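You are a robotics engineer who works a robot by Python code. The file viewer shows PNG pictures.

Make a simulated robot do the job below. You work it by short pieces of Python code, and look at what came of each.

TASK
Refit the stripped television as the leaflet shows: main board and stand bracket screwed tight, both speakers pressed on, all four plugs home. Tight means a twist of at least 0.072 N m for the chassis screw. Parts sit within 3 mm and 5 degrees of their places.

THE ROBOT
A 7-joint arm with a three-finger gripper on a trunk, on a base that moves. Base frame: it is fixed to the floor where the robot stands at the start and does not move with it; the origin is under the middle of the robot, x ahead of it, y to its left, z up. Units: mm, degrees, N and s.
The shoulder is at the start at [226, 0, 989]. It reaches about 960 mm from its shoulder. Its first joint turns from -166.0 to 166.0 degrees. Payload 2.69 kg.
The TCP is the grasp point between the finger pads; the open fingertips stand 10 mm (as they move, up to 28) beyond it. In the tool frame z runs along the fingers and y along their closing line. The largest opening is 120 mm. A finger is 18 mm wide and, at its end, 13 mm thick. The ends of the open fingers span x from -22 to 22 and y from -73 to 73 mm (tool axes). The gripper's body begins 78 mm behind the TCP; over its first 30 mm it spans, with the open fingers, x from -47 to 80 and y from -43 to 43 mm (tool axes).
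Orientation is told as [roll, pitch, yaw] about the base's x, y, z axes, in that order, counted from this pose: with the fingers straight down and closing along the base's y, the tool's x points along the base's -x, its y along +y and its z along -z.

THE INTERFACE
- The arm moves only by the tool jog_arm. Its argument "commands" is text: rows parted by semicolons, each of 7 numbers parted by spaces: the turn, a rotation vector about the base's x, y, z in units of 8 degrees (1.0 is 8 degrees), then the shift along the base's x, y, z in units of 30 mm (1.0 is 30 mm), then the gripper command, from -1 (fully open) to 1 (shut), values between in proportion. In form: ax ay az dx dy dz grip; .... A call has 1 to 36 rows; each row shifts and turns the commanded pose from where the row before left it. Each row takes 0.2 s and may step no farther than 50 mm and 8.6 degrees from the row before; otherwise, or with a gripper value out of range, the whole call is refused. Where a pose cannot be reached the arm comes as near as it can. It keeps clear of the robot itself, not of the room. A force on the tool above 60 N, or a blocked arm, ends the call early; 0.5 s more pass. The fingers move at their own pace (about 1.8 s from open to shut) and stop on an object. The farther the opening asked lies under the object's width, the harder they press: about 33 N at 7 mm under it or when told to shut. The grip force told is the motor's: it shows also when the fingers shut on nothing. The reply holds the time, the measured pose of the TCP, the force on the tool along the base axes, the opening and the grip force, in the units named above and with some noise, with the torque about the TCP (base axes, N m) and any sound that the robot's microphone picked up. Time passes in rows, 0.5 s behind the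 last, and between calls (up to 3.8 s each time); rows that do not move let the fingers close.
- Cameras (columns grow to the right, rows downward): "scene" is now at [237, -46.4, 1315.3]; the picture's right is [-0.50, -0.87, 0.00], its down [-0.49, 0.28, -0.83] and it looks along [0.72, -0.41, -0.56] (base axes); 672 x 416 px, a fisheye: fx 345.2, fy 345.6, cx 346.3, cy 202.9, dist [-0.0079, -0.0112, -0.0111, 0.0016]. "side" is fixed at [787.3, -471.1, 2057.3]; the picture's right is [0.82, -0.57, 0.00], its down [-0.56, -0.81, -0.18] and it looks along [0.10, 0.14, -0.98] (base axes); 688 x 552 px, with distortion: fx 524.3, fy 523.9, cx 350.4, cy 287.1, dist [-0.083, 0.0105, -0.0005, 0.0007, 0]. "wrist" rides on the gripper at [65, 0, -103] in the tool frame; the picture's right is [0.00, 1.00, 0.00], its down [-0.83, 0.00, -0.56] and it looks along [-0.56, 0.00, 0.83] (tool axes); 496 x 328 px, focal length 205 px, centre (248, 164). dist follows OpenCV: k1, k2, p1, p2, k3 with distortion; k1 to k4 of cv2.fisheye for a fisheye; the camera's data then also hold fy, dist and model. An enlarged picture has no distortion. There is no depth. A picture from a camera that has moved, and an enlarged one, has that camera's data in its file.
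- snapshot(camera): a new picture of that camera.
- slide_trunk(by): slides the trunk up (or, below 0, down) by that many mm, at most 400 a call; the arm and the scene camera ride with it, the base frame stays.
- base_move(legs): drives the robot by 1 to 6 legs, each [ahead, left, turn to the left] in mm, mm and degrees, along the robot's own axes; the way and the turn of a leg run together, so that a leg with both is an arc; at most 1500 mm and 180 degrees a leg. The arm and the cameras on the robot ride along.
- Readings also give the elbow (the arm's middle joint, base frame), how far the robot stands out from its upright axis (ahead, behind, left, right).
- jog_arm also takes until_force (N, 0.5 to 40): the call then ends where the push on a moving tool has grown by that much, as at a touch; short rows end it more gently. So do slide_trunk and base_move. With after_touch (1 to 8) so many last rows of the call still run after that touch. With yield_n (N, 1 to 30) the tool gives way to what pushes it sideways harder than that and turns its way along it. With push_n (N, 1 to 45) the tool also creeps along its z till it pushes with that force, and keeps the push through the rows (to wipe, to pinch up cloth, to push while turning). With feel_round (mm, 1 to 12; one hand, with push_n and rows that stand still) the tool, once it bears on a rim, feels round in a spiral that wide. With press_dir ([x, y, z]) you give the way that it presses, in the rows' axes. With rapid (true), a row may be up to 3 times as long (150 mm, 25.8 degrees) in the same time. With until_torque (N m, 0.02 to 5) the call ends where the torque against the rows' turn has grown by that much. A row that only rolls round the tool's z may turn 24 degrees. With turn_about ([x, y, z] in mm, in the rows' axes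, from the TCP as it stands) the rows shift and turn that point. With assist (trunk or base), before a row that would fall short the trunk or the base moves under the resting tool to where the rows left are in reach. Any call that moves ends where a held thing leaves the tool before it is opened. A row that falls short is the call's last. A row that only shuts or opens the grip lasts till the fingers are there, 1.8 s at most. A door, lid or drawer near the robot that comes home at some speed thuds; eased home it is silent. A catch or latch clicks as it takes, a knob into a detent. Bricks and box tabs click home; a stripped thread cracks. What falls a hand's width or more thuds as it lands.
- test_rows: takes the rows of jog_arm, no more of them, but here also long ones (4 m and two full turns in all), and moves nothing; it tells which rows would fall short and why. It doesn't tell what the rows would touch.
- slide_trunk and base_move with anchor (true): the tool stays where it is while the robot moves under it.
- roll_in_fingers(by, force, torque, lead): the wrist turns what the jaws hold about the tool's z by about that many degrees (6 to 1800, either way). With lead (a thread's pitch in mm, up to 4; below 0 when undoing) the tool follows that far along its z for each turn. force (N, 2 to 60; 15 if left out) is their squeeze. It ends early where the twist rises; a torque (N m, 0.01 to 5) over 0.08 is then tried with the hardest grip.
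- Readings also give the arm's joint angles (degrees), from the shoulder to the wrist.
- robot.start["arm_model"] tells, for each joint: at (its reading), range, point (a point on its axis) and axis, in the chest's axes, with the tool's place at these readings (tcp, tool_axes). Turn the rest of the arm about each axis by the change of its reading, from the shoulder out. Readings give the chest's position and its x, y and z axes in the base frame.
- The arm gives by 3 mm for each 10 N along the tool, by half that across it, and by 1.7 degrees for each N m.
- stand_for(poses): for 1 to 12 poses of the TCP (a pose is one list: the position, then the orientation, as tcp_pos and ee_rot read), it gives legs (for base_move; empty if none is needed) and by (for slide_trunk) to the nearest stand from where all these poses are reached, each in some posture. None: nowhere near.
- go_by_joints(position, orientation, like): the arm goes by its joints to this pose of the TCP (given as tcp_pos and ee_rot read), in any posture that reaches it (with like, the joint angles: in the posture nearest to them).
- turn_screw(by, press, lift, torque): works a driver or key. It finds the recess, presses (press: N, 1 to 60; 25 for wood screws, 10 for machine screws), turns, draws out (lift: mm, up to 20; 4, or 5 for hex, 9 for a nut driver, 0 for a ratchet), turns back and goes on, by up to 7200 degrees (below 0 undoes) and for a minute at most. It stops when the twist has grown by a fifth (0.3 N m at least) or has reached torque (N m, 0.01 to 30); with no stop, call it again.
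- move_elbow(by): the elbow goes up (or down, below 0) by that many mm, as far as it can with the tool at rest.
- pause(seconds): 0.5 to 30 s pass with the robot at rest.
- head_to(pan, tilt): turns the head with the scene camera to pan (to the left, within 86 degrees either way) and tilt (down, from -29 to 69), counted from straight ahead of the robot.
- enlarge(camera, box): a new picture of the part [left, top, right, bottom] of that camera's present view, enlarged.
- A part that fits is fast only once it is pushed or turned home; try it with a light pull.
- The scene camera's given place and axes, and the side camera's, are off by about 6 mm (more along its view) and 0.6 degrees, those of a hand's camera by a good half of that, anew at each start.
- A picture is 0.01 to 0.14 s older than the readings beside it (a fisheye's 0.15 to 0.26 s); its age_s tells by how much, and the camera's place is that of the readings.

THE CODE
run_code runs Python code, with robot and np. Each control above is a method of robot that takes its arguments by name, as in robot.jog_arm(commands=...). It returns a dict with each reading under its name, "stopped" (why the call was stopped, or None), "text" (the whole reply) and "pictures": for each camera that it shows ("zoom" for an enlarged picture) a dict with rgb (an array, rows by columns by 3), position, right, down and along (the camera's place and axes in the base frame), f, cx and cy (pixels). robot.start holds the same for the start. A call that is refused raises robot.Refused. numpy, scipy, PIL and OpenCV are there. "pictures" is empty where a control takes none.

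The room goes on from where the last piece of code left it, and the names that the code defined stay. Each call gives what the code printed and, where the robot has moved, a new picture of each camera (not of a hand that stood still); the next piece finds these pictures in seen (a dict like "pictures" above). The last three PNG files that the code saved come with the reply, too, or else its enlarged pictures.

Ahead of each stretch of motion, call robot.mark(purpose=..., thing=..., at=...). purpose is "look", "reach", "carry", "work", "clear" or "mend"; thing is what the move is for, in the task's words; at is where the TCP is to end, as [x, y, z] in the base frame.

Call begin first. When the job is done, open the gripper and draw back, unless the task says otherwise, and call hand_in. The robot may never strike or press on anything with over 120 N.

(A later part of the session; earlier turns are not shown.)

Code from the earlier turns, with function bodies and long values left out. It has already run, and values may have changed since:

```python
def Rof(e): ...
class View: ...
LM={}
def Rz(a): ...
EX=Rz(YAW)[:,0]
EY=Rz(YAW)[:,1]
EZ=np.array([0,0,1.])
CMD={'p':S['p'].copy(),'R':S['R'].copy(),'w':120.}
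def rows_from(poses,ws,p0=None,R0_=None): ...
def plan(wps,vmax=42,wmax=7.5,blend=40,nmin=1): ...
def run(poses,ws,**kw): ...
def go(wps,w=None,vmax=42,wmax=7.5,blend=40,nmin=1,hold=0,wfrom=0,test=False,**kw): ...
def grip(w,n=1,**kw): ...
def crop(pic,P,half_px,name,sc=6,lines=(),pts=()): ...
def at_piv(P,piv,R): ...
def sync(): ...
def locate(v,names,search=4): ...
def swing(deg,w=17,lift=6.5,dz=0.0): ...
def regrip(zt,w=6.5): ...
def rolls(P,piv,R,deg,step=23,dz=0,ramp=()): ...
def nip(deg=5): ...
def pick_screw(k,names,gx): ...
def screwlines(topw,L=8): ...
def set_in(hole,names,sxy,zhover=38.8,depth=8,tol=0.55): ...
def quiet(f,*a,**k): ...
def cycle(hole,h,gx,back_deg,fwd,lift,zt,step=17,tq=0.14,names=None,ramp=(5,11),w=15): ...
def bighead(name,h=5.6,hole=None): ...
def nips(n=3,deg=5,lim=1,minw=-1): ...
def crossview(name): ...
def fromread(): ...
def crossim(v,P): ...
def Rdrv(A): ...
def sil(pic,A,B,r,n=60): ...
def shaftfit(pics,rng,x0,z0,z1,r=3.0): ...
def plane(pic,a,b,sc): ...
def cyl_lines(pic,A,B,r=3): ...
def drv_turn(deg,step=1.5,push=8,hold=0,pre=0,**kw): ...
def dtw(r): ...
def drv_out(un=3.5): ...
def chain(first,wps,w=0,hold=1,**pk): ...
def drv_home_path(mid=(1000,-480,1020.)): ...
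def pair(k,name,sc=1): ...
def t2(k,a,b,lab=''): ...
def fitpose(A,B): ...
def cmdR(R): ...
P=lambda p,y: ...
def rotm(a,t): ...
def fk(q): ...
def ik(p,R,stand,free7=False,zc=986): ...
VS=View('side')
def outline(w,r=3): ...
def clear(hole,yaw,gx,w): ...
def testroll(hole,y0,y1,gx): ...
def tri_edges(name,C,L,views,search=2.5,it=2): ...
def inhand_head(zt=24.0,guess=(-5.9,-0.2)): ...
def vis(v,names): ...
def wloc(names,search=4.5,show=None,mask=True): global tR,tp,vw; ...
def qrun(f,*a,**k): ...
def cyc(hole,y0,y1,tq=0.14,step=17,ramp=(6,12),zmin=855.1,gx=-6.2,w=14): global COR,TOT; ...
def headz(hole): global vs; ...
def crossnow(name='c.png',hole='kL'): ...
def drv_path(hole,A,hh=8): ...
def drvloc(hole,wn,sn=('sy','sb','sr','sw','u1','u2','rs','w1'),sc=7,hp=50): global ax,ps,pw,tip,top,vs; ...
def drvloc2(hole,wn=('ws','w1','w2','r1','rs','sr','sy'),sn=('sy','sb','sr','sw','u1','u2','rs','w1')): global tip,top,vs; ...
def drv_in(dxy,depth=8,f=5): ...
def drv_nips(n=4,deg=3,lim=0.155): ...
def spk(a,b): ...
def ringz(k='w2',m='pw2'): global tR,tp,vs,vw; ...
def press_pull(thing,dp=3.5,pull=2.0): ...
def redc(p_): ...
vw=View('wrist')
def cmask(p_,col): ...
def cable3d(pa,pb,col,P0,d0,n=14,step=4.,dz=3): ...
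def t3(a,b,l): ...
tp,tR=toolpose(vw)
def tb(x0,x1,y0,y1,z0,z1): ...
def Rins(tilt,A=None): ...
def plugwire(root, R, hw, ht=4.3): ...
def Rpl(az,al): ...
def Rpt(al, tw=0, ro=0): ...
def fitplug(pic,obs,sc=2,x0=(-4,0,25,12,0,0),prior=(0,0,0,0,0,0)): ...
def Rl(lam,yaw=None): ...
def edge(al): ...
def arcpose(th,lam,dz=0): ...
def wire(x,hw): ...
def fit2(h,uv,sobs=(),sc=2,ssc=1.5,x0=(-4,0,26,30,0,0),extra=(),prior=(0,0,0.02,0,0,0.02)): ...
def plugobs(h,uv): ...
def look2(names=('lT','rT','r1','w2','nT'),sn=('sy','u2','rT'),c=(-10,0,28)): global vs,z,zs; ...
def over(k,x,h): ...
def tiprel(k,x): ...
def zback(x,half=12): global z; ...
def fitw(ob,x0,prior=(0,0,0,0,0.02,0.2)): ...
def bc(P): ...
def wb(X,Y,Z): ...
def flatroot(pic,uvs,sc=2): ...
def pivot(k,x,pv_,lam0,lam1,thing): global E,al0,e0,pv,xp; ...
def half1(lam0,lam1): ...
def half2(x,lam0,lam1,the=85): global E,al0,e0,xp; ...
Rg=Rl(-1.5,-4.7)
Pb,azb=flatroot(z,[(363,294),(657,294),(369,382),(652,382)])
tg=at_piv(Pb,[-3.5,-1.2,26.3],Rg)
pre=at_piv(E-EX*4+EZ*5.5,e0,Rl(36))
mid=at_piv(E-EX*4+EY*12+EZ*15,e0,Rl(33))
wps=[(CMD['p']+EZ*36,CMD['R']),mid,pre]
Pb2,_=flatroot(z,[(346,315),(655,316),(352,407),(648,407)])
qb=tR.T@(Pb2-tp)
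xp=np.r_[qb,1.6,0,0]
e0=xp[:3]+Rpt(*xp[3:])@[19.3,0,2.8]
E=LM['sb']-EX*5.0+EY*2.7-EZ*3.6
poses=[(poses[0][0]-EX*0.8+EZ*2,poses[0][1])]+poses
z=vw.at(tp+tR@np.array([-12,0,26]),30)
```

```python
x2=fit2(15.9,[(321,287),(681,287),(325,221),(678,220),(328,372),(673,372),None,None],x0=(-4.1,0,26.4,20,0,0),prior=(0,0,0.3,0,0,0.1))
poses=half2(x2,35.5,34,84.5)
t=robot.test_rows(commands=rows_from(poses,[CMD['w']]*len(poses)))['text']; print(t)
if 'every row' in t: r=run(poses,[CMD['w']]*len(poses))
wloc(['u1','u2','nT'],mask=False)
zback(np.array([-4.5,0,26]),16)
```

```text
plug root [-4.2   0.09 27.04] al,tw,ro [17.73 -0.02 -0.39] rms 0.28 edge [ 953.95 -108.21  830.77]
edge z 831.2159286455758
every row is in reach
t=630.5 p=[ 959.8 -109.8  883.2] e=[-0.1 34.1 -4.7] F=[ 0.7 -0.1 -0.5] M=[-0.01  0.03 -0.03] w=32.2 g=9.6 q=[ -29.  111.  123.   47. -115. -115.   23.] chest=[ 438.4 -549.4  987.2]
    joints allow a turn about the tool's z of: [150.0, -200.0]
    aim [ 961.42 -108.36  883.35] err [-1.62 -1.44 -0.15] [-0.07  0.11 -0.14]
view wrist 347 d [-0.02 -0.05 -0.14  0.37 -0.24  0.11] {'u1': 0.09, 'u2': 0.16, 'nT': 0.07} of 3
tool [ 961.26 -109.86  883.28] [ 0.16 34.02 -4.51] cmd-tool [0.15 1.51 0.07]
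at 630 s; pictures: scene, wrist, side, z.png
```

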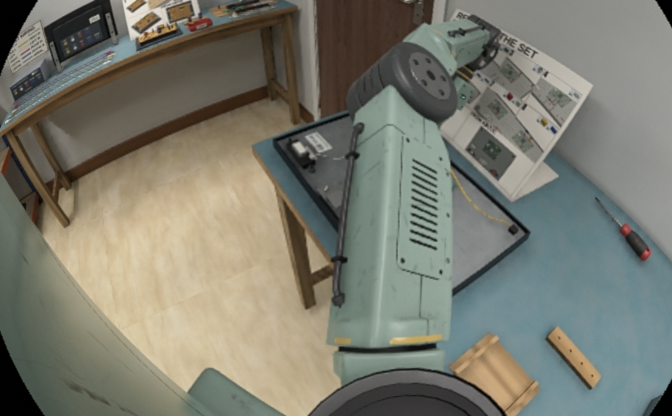

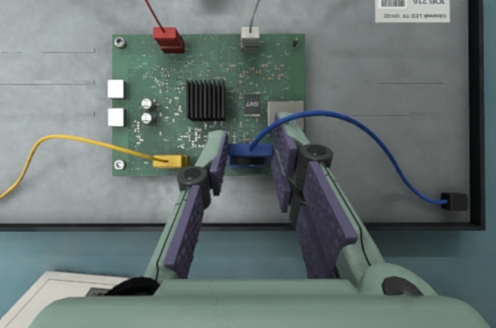

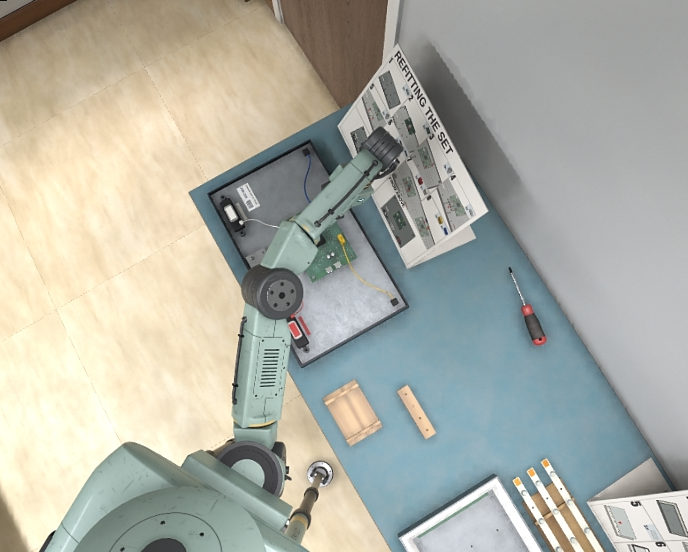

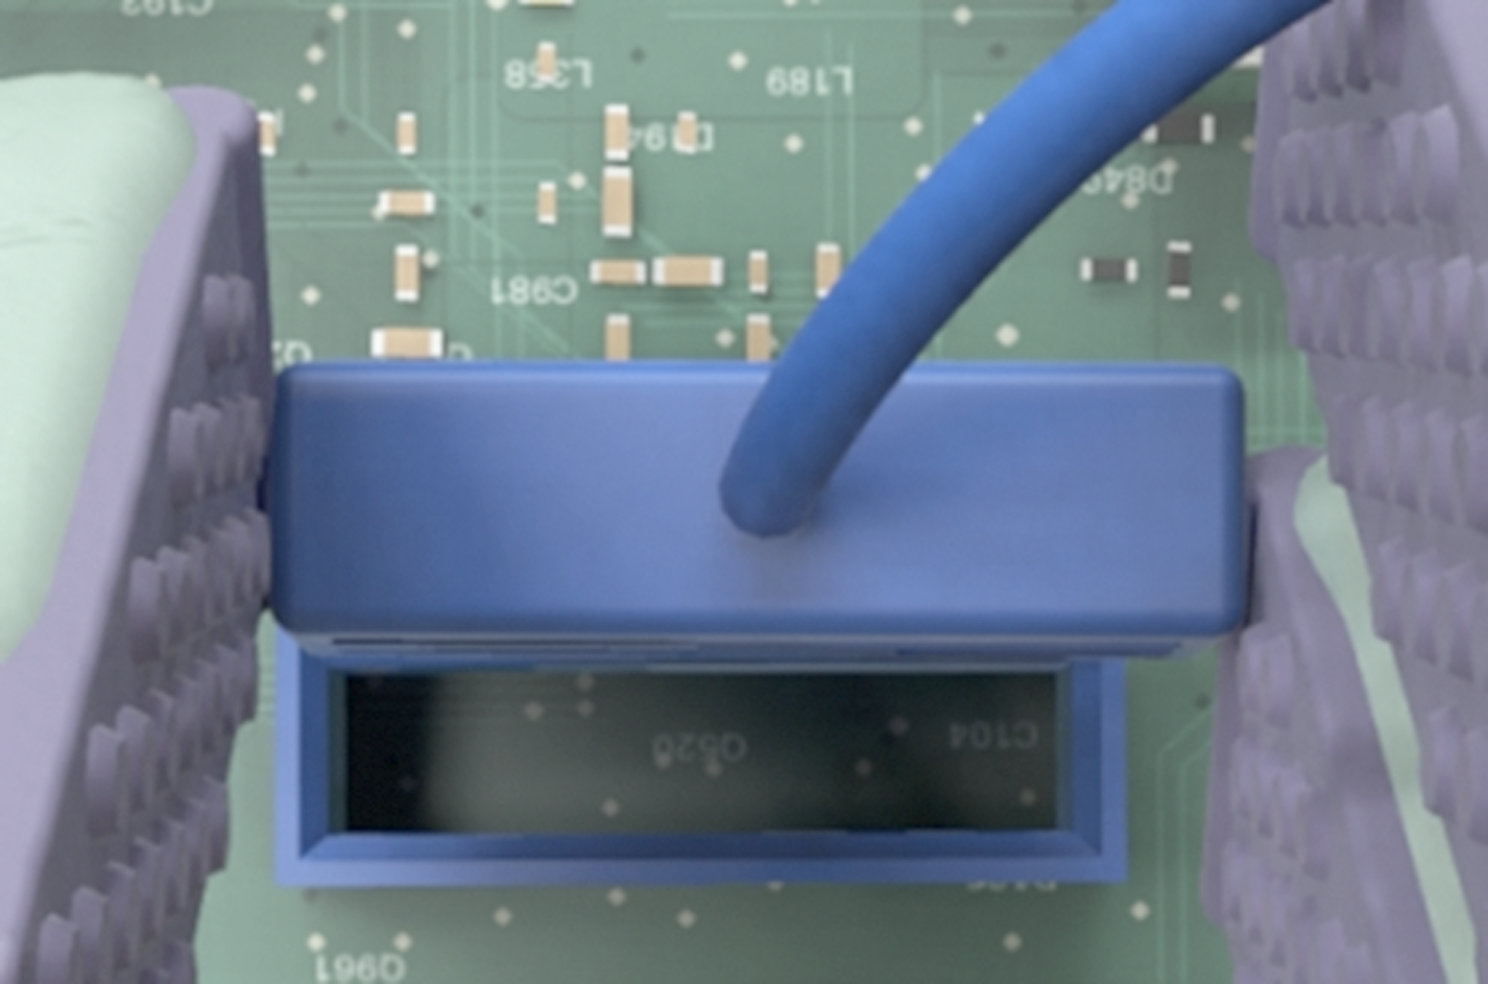

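```python
ex=[((.75,-16,4.5),(272,633)),((.75,16,4.5),(1247,638)),((.75,-16,-4.5),(274,360)),((.75,16,-4.5),(1246,365)),((11.25,-15.25,4.5),(330,652)),((11.25,15.25,4.5),(1186,658))]
xp=fit2(16,[],[],sc=3,extra=ex*4,x0=(-4.2,0,26,55,0,0)); tiprel('sb',xp)
o1=z.onz(275,885,836.73,3)-LM['sb']; o2=z.onz(1128,884,836.73,3)-LM['sb']
cx_=(o1+o2)@EX/2-5.22; cy_=(o1+o2)@EY/2; print('socket seen off by',cx_,cy_,(o2-o1)@EY,(o2-o1)@EX)
assert abs(cx_)<0.8 and abs(cy_)<0.8 and abs(xp[3]-55)<5
sync(); CMD['R']=tR.copy(); CMD['p']-=EX*cx_+EY*cy_
poses=plan([over('sb',xp,2.5)],nmin=4)+[over('sb',xp,h) for h in (1.0,-1,-3,-5,-7,-8.5,-10,-11.5,-13,-14.2)]
ws=[29.2]*(len(poses)-5)+[26]*5
t=robot.test_rows(commands=rows_from(poses,ws))['text']; print(t)
if 'every row' in t:
    robot.mark(purpose='work',thing='blue plug, into the blue socket and press home',at=[float(x) for x in over('sb',xp,-9.5)[0]])
    r=run(poses,ws,until_force=17)
wloc(['u1','u2','nT'],mask=False); tiprel('sb',xp); zback(xp,16)
```

```text
plug root [-4.38  0.15 26.5 ] al,tw,ro [54.74  0.17 -0.73] rms 0.1 edge [ 953.56 -108.86  838.93]
tip rel socket [-7.44  1.57  2.14] axis [1.3 0.6] yaw -0.6
socket seen off by -0.12486317675982583 -0.5975153222349237 32.20304390621461 0.12629840721043417
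every row is in reach
t=633.4 p=[ 968.4 -110.7  872.2] e=[-0.6 35.4 -4.2] F=[ 1.6 -0.4 10. ] M=[ 0.03  0.07 -0.02] w=32.2 g=19.9 q=[ -24.  110.  130.   42. -120. -115.   25.] chest=[ 438.2 -549.8  986.5]
    joints allow a turn about the tool's z of: [140.0, -200.0] | heard: snap
    aim [ 969.57 -111.48  866.69] err [-1.17  0.78  5.51] [0.01 0.13 0.09]
view wrist 348 d [-0.02 -0.06 -0.16  0.89 -0.23  0.53] {'u1': 0.11, 'u2': 0.17, 'nT': 0.07} of 3
tool [ 969.04 -112.14  871.2 ] [-0.47 35.22 -4.04] cmd-tool [ 0.54  0.66 -4.51]
tip rel socket [-0.45 -0.65 -9.7 ] axis [0.  0.1] yaw 0.2
at 633 s; pictures: scene, wrist, side, z.png
```

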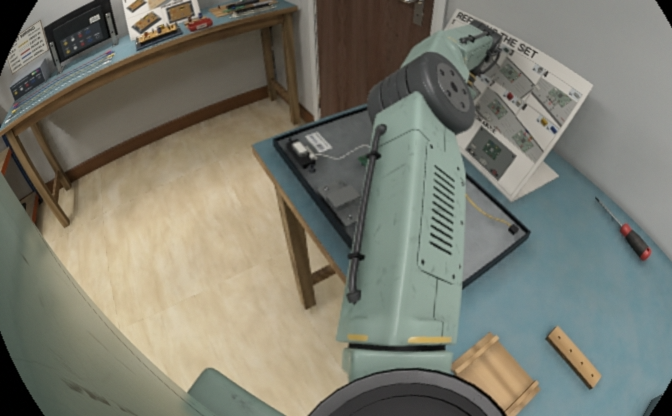

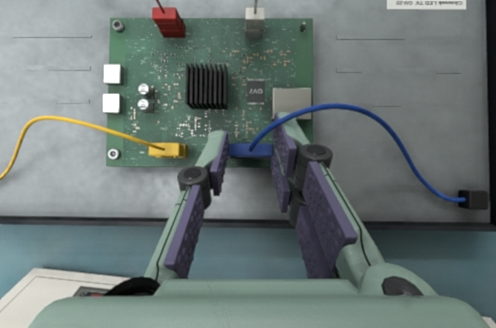

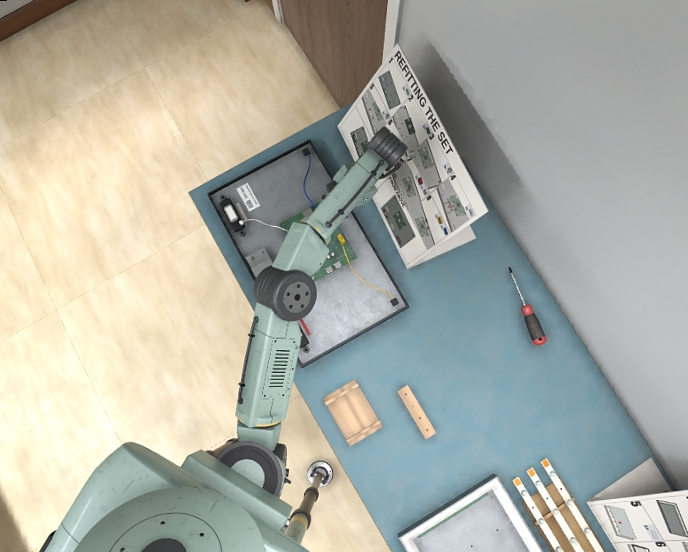

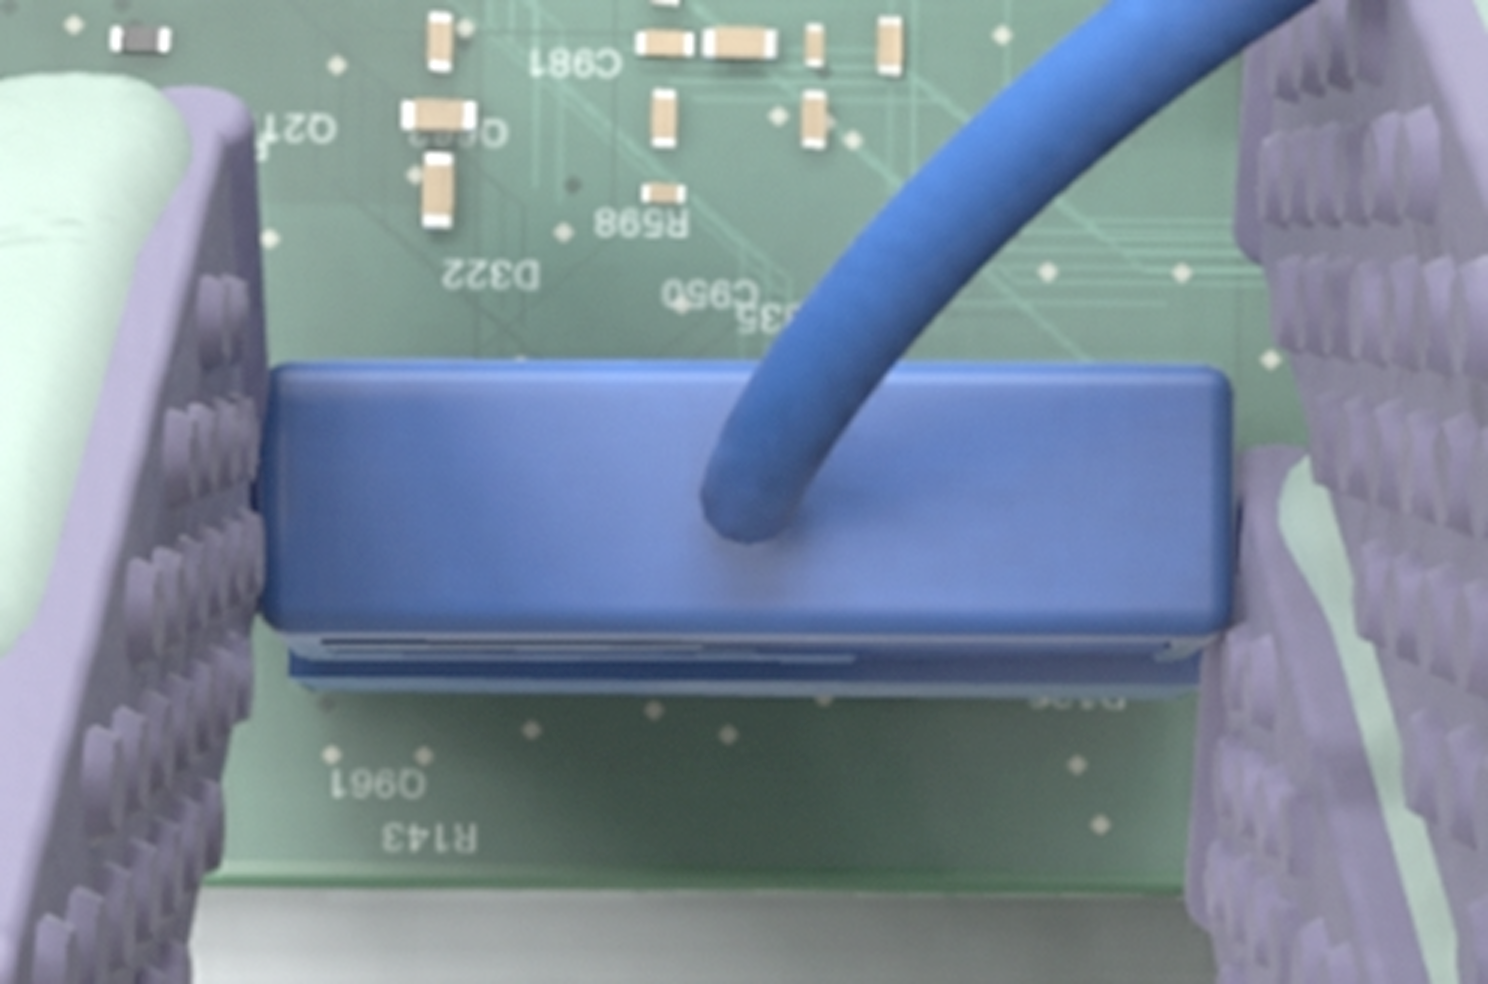

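```python
robot.mark(purpose='work',thing='blue plug, try with a light pull',at=[float(x) for x in CMD['p']+EZ*6])
p1=CMD['p'].copy(); R_=CMD['R']
r=run([(p1+EZ*d,R_) for d in(2.2,4,5.2,6,6,6)],[CMD['w']]*6,until_force=14.5)
wloc(['u1','u2','nT'],mask=False); tiprel('sb',xp)
sv=dict(CMD); sync(); CMD['R']=tR.copy()
out=[(CMD['p']+EX*17+EZ*38,Rl(21)),(CMD['p']+EX*10+EZ*105,Rl(5)),(np.array([740,-420,985.]),Rof([0,0,35]))]
go(out,vmax=36,blend=25,test=True); CMD.update(sv)
```

```text
t=634.8 p=[ 968.4 -110.6  872.2] e=[-0.8 35.4 -4.2] F=[-1.6 -0.3 -1.8] M=[ 0.06 -0.04 -0.02] w=32.2 g=20.0 q=[ -25.  110.  130.   42. -120. -115.   25.] chest=[ 438.6 -549.4  986.3]
    mean force: [-0.34, -0.07, -1.46] | joints allow a turn about the tool's z of: [140.0, -200.0]
    aim [ 969.57 -111.48  872.69] err [-1.17  0.88 -0.49] [-0.15  0.15  0.2 ]
view wrist 349 d [ 0.   -0.01 -0.21 -0.12  0.39  0.31] {'u1': 0.11, 'u2': 0.17, 'nT': 0.06} of 3
tool [ 969.01 -111.95  870.97] [-0.6  35.13 -4.13] cmd-tool [0.56 0.47 1.72]
tip rel socket [-0.42 -0.55 -9.95] axis [0.1 0. ] yaw 0.2
18 every row is in reach
at 635 s; pictures: scene, wrist, side, 3043_zoom.png, 3044_zoom.png, 3045_zoom.png
```

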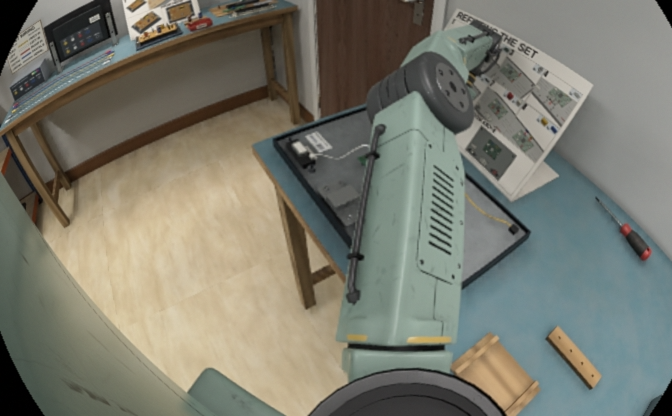

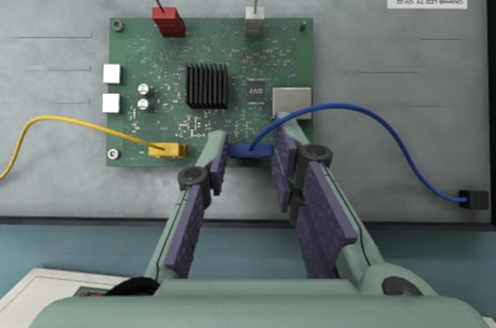

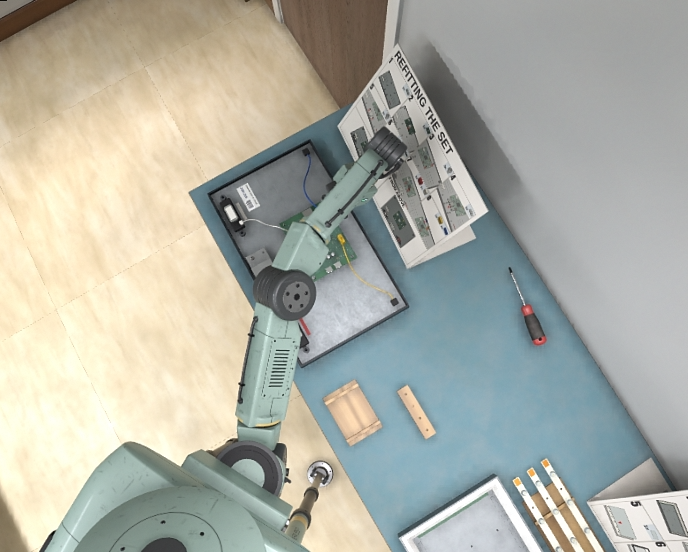

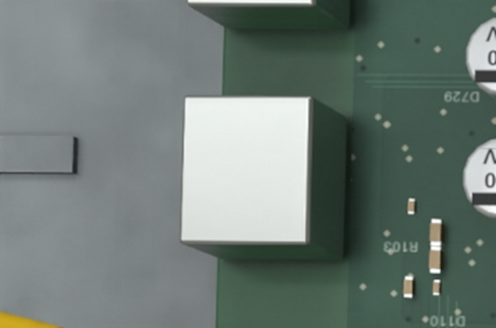

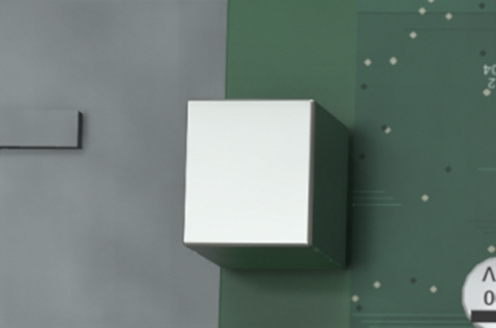

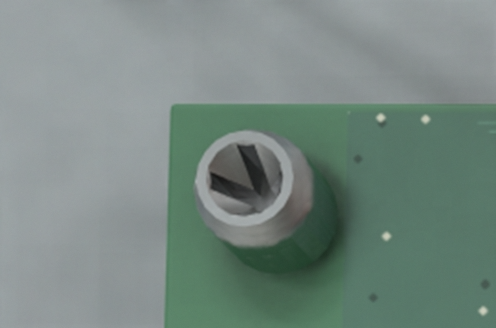

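```python
sync(); CMD['R']=tR.copy()
robot.mark(purpose='clear',thing='blue plug',at=[740.,-420.,985.])
r=grip(38)
r=go(out,w=120,wfrom=8,vmax=30,wmax=6,blend=22,hold=1)
print(r['text'])
vw=View('wrist'); za=vw.at([905,-135,835],85); za.save('a.png',2.6)
zb=VS.at([880,-140,820],260); zb.save('b.png',1.8)
vs=View('scene'); zs=vs.at([900,-140,835],90); zs.save('c.png',1.6)
```

```text
t=635.4 p=[ 968.4 -111.4  873.7] e=[-0.8 35.3 -4.2] F=[ 0.9 -0.2 -0.1] M=[0.   0.02 0.03] w=37.9 g=0.1 q=[ -25.  110.  130.   42. -120. -115.   25.] chest=[ 438.6 -549.5  986.4]
    mean force: [-0.21, -0.44, -1.0] | joints allow a turn about the tool's z of: [140.0, -200.0]
    aim [ 969.01 -111.95  870.97] err [-0.61  0.55  2.73] [-0.15  0.18  0.04]
t=639.9 p=[ 738.  -419.1  986.2] e=[ 0.   0.3 34.8] F=[-0.5 -0.7  0.2] M=[ 0.01 -0.01  0.02] w=119.8 g=0.0 q=[ -80.  114.   48.  138. -137.  -97.  -79.] chest=[ 438.8 -548.6  987.4]
    joints allow a turn about the tool's z of: [270.0, 0.0] | heard: pop
    aim [ 740. -420.  985.] err [-2.   0.9  1.2] [-0.17  0.25 -0.2 ]
time: 639.9
tcp_pos: [738.0, -419.1, 986.2]
ee_rot: [0.0, 0.3, 34.8]
wrist_force: [-0.5, -0.7, 0.2]
ft_torque: [0.01, -0.01, 0.02]
gripper_width: 119.8
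grasp_force: 0.0
joint angles: [-80.2, 113.6, 47.8, 137.5, -137.0, -97.0, -79.0]
elbow: [469.6, -187.3, 1153.8]
joints allow a turn about the tool's z of: [270.0, 0.0]
trunk travel left (down, up): [-564.0, 49.0]
robot x, y, heading: [325.4, -605.0, 25.4]
stands out: [501.0, 306.0, 379.0, 306.0]
chest position: [438.8, -548.6, 987.4]
chest axes: [[0.9032, 0.4292, -0.0001], [-0.4292, 0.9032, 0.0], [0.0, 0.0001, 1.0]]
head pan, tilt: [27.9, 48.0]
heard: pop
at 640 s; pictures: scene, wrist, side, a.png, b.png, c.png
```

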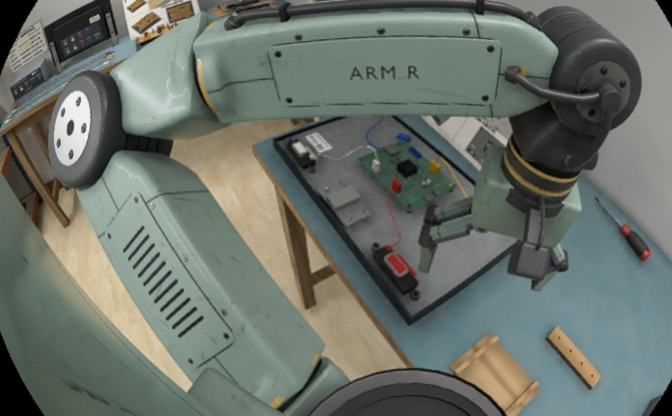

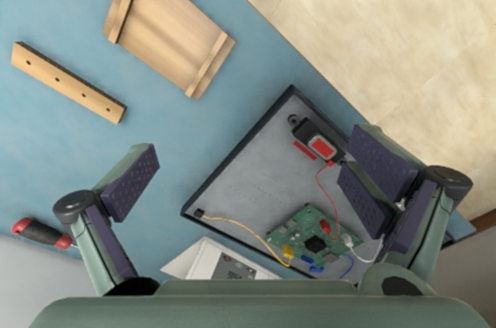

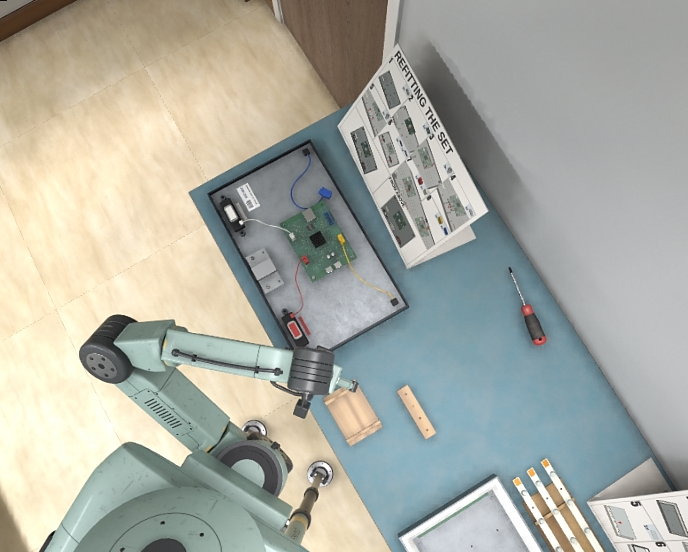

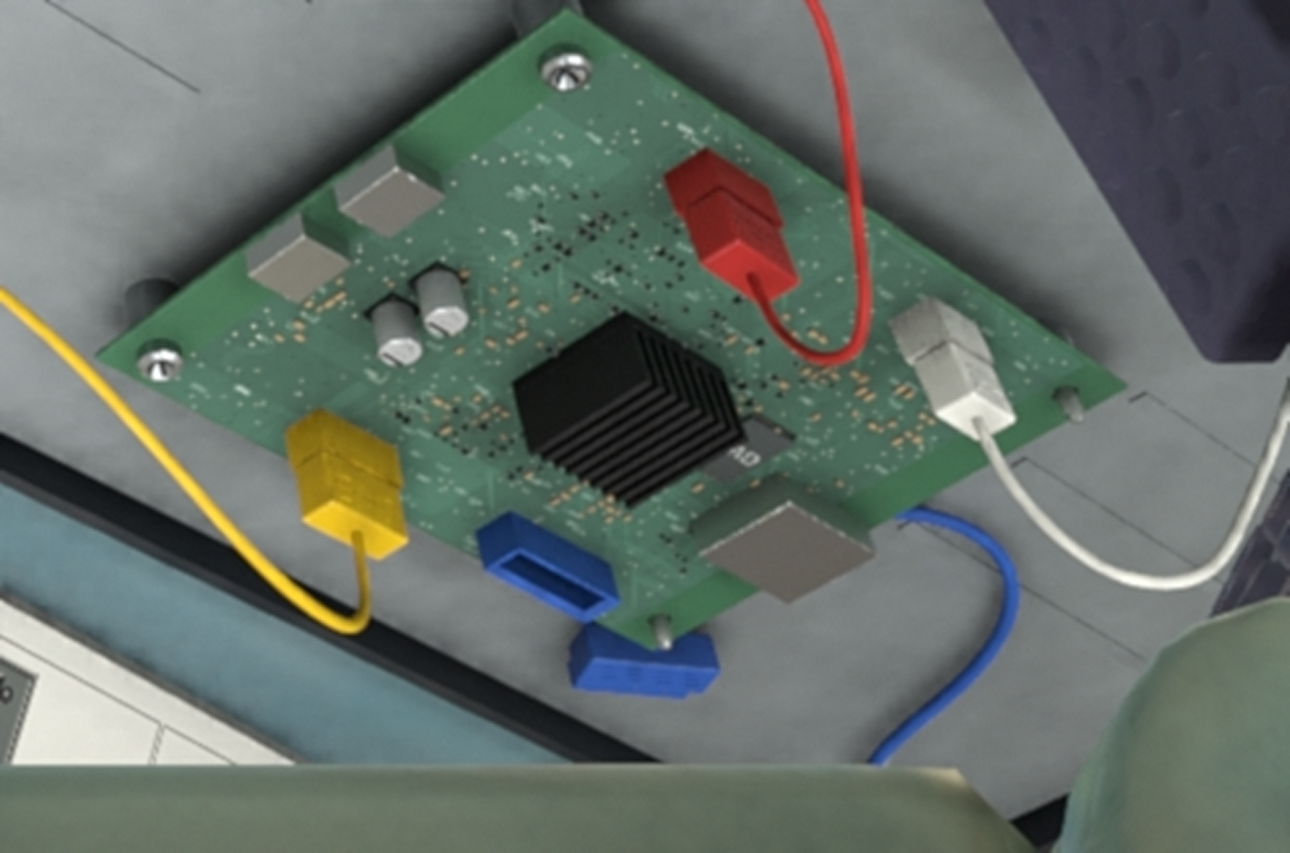

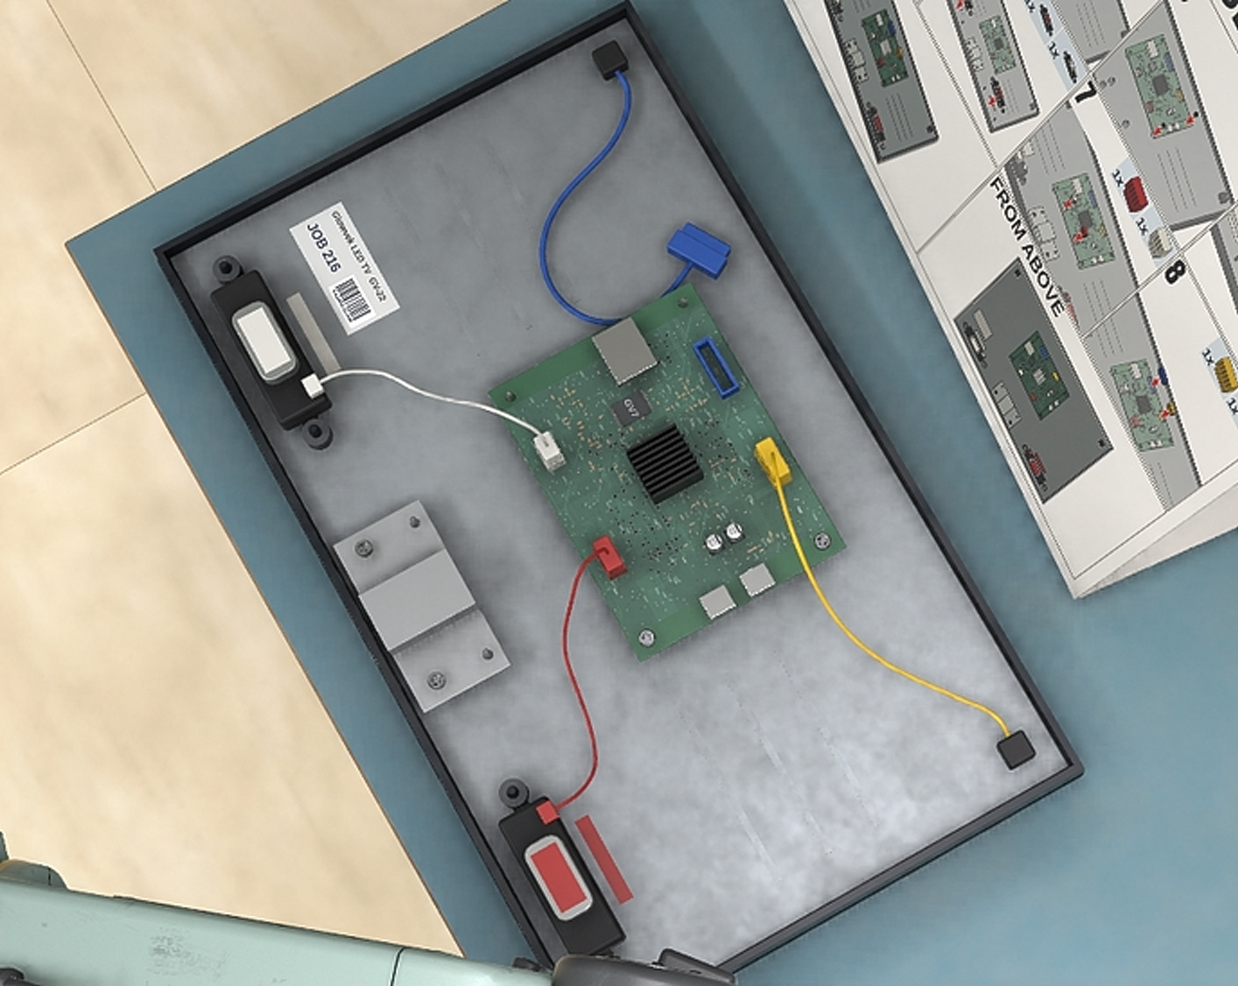

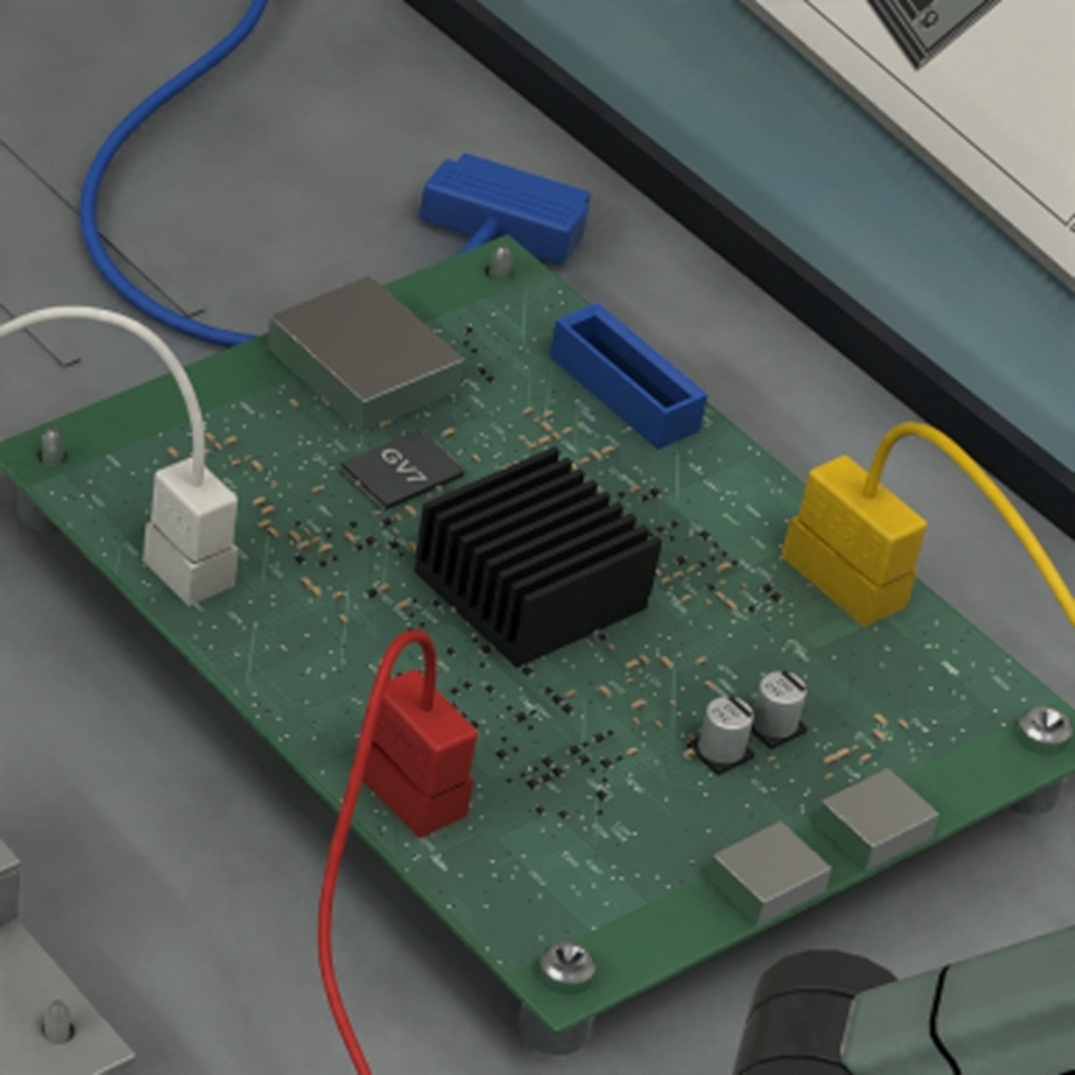

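```python
locate(vs,['sb','nT','u2','u1','rT','lT'])
zs=vs.at(wb(120,120,825),12); zc=crop(zs,wb(120,125,820),130,'a.png',4)
zb=VS.at(wb(105,125,820),25); zb.save('b.png',1.6)
```

```text
view scene 351 d [ 0.02 -0.11 -0.02  1.77  0.67  0.04] {'sb': 0.04, 'u2': 0.06, 'u1': 0.05, 'rT': 0.04, 'lT': 0.03} of 6
at 640 s; pictures: a.png, b.png
```

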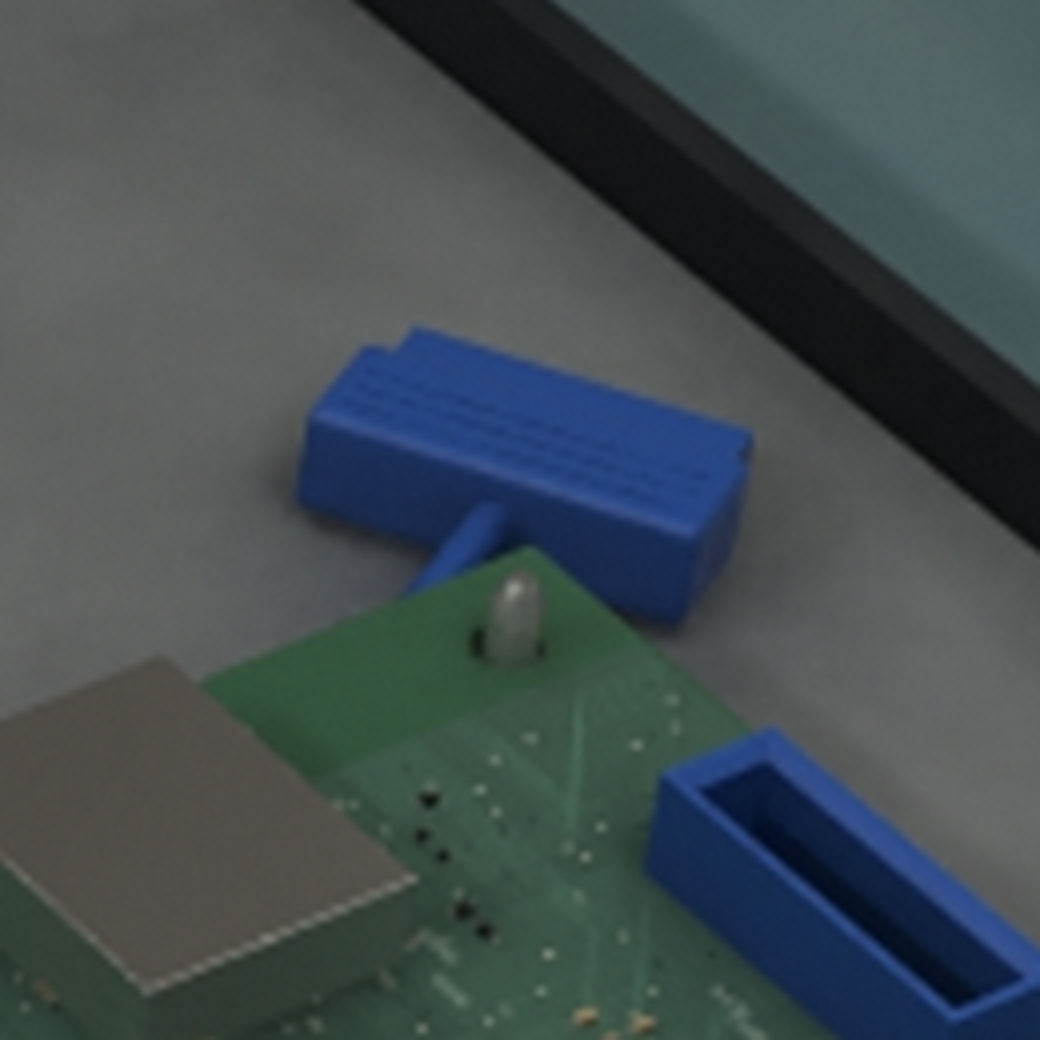

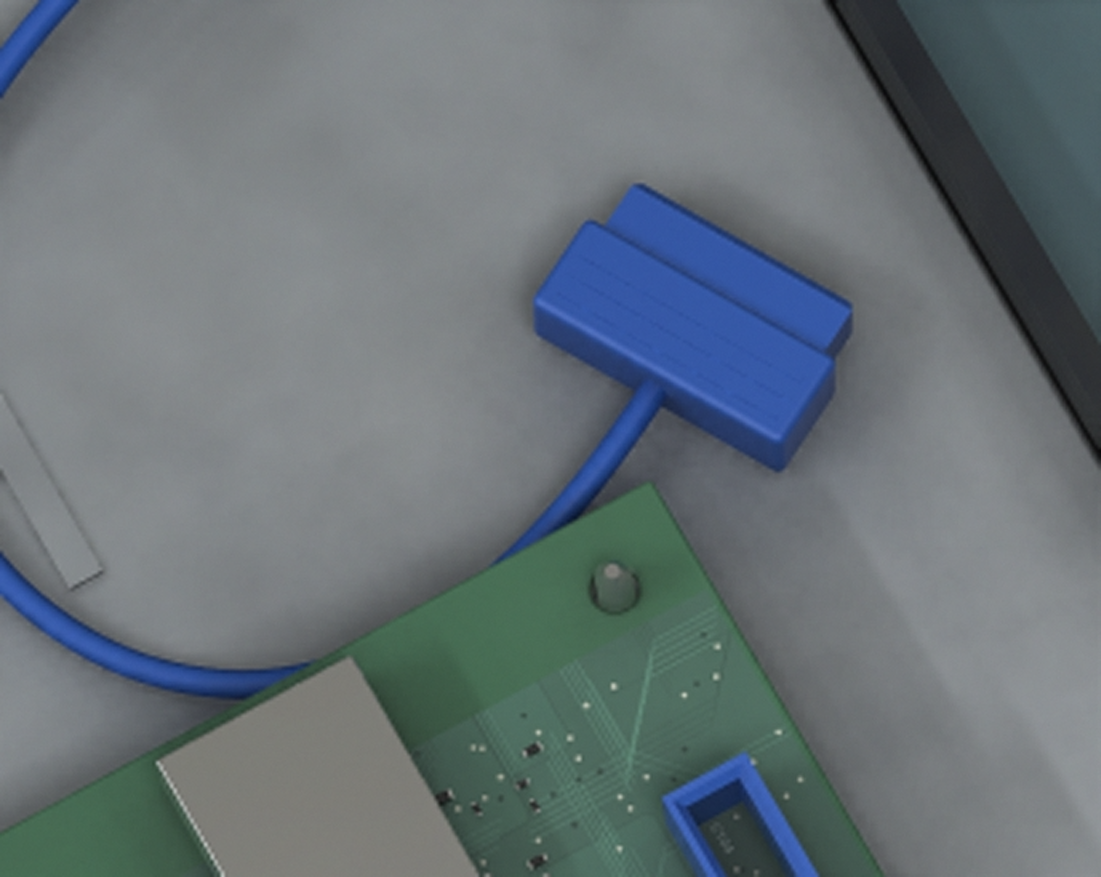

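```python
Pb,azb=flatroot(zb,[(783,440),(534,300),(836,361),(590,219)],1.6)
Pb_,azb_=flatroot(zc,[(695,533),(311,412),(748,462),(364,345)],4)
print('corner',bc(zb.onz(651,483,827.6,1.6)),'rim',bc(zb.onz(962,230,814.4,1.6)),'lead',bc(zb.onz(520,553,816,1.6)),bc(zb.onz(250,684,816,1.6)))
Pb=(Pb+Pb_)/2; Rg=Rl(-1.5,azb); tg=at_piv(Pb,[-3.5,0,26.3],Rg)
print([bc(tg[0]+Rg@np.array(q)).tolist() for q in[(9,-19.5,28),(9,-32.5,28),(-9,-32.5,28),(22,16,28),(-22,19.5,28)]])
wps=[(tg[0]+EZ*75,Rg),(tg[0]+EZ*15,Rg)]
go(wps,blend=35,test=True)
robot.mark(purpose='mend',thing='blue plug, pick it up again',at=[float(x) for x in tg[0]])
r=go(wps,w=39,blend=35,hold=2)
wloc(['sb'],mask=False)
z=vw.at(Pb,40); z.save('z.png',2)
```

```text
[119.2 127.1 818.9] 25.139468035611117 10.823392934734782 31.452560275008544 [-37.06  63.47  36.93]
[119.4 127.4 818.9] 25.675604470927638 10.041095896184277 31.26360972115072 [-37.22  63.77  36.81]
corner [111.9 114.8 827.6] rim [157.2 127.9 814.4] lead [ 97.1 118.8 816. ] [ 64.4 120.3 816. ]
[[118.1, 104.1, 816.9], [124.5, 92.8, 816.9], [140.2, 101.7, 817.3], [89.3, 128.6, 816.5], [125.8, 153.4, 817.7]]
15 every row is in reach
t=643.5 p=[978.6 -51.8 862.6] e=[-0.2 -1.4 24.9] F=[ 0.4 -0.4  0.1] M=[ 0.02  0.02 -0.01] w=38.9 g=0.1 q=[-54.  99.  85.  66. -96. -97. -13.] chest=[ 438.8 -548.5  986. ]
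    mean force: [0.24, -0.17, -0.46] | joints allow a turn about the tool's z of: [180.0, -160.0]
    aim [978.53 -51.3  860.1 ] err [ 0.07 -0.5   2.5 ] [-0.22  0.01 -0.24]
view wrist 352 d [ 0.03  0.02  0.1  -0.66  0.99 -0.45] {'sb': 0.01} of 1
tool [976.88 -51.48 861.99] [-0.04 -1.33 25.29] cmd-tool [ 1.64  0.18 -1.89]
at 643 s; pictures: scene, wrist, side, z.png
```

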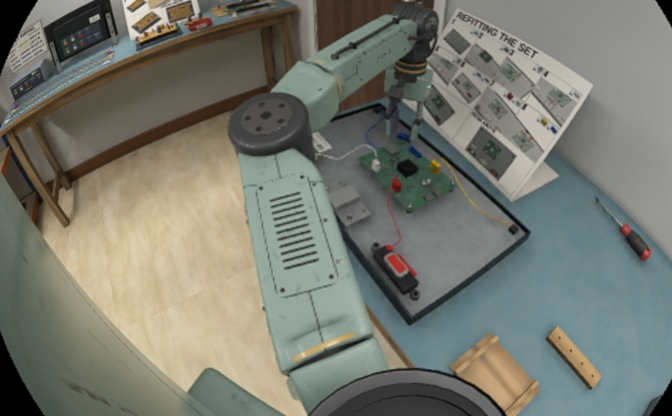

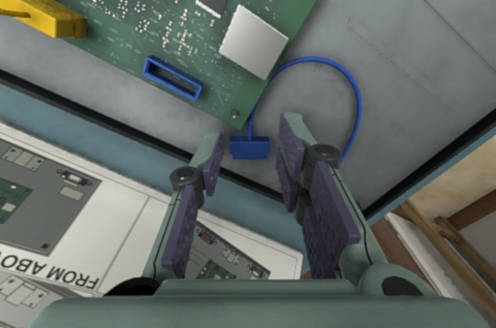

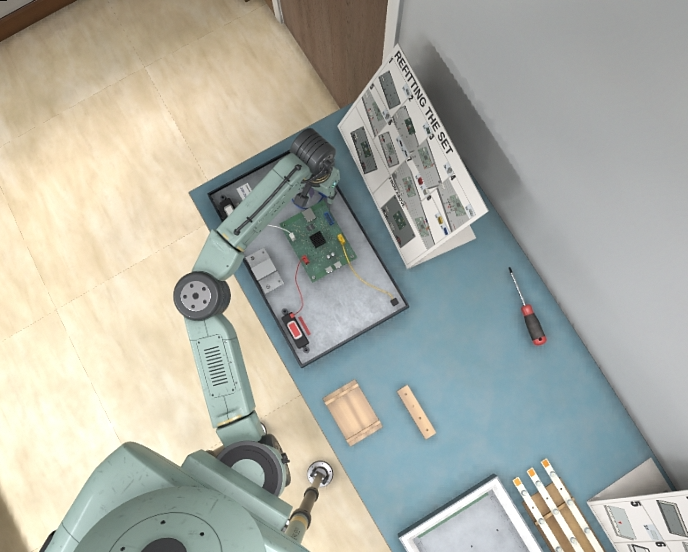

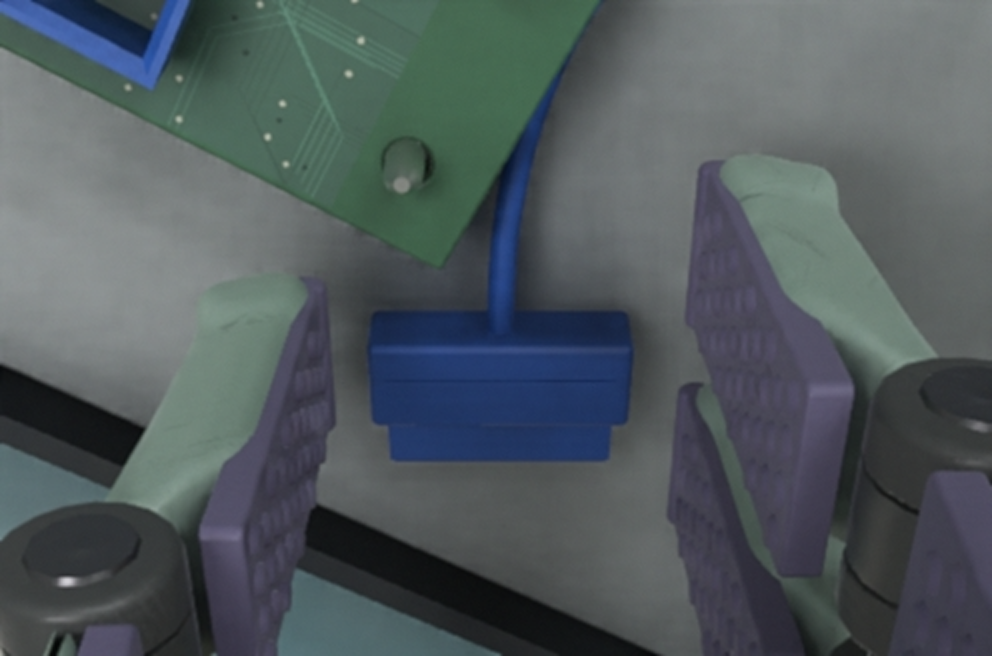

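```python
Pb,azb=flatroot(z,[(369,347),(633,347),(373,424),(628,424)])
CMD['p']=(CMD['p']+tp)/2; CMD['p'][2]=tp[2]-0.4
Rg=Rl(-1.5,azb); tg=at_piv(Pb,[-3.6,0,26.4],Rg)
r=go([tg],nmin=5,until_force=4.5)
wloc(['sb'],mask=False); q_=tR.T@(Pb-tp); print(q_)
sync(); CMD['R']=tR.copy()
if abs(q_[0]+3.6)>0.9 or q_[2]>27: r=run([tg]*3,[39,39,29.2])
else: r=grip(29.2)
wloc(['sb'],mask=False)
z=vw.at(tp+tR@np.array([-8,0,25]),34); z.save('z.png',2)
```

```text
[118.8 127.1 818.9] 25.075326377440092 10.866988021711279 31.623517664147144 [-4.3  -0.41 43.2 ]
t=644.8 p=[976.2 -50.1 845.6] e=[-0.3 -1.4 24.9] F=[0.  0.  0.3] M=[0.   0.   0.02] w=38.9 g=0.1 q=[-54.  97.  85.  66. -95. -96. -13.] chest=[ 438.8 -548.4  986. ]
    joints allow a turn about the tool's z of: [180.0, -160.0]
    aim [977.98 -51.43 845.2 ] err [-1.78  1.33  0.4 ] [-0.31 -0.04 -0.18]
view wrist 353 d [-0.02  0.   -0.16 -0.26 -0.83  0.11] {'sb': 0.01} of 1
tool [978.16 -51.38 844.28] [-0.14 -1.35 25.17] cmd-tool [-0.18 -0.05  0.92]
[-3.51  0.08 25.47]
t=645.4 p=[976.3 -50.2 845.7] e=[-0.3 -1.4 24.9] F=[ 0.4 -1.4  0. ] M=[0.02 0.   0.02] w=31.6 g=9.5 q=[-54.  97.  85.  66. -95. -96. -13.] chest=[ 438.8 -548.4  986. ]
    mean force: [-0.16, -0.04, 0.2] | joints allow a turn about the tool's z of: [180.0, -160.0]
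    aim [978.16 -51.38 844.28] err [-1.86  1.18  1.42] [-0.13 -0.11 -0.28]
view wrist 354 d [-0.01  0.01 -0.1  -0.51 -0.28 -0.13] {'sb': 0.0} of 1
tool [977.95 -50.82 844.13] [-0.11 -1.35 25.23] cmd-tool [ 0.2  -0.55  0.15]
at 645 s; pictures: scene, wrist, side, z.png
```

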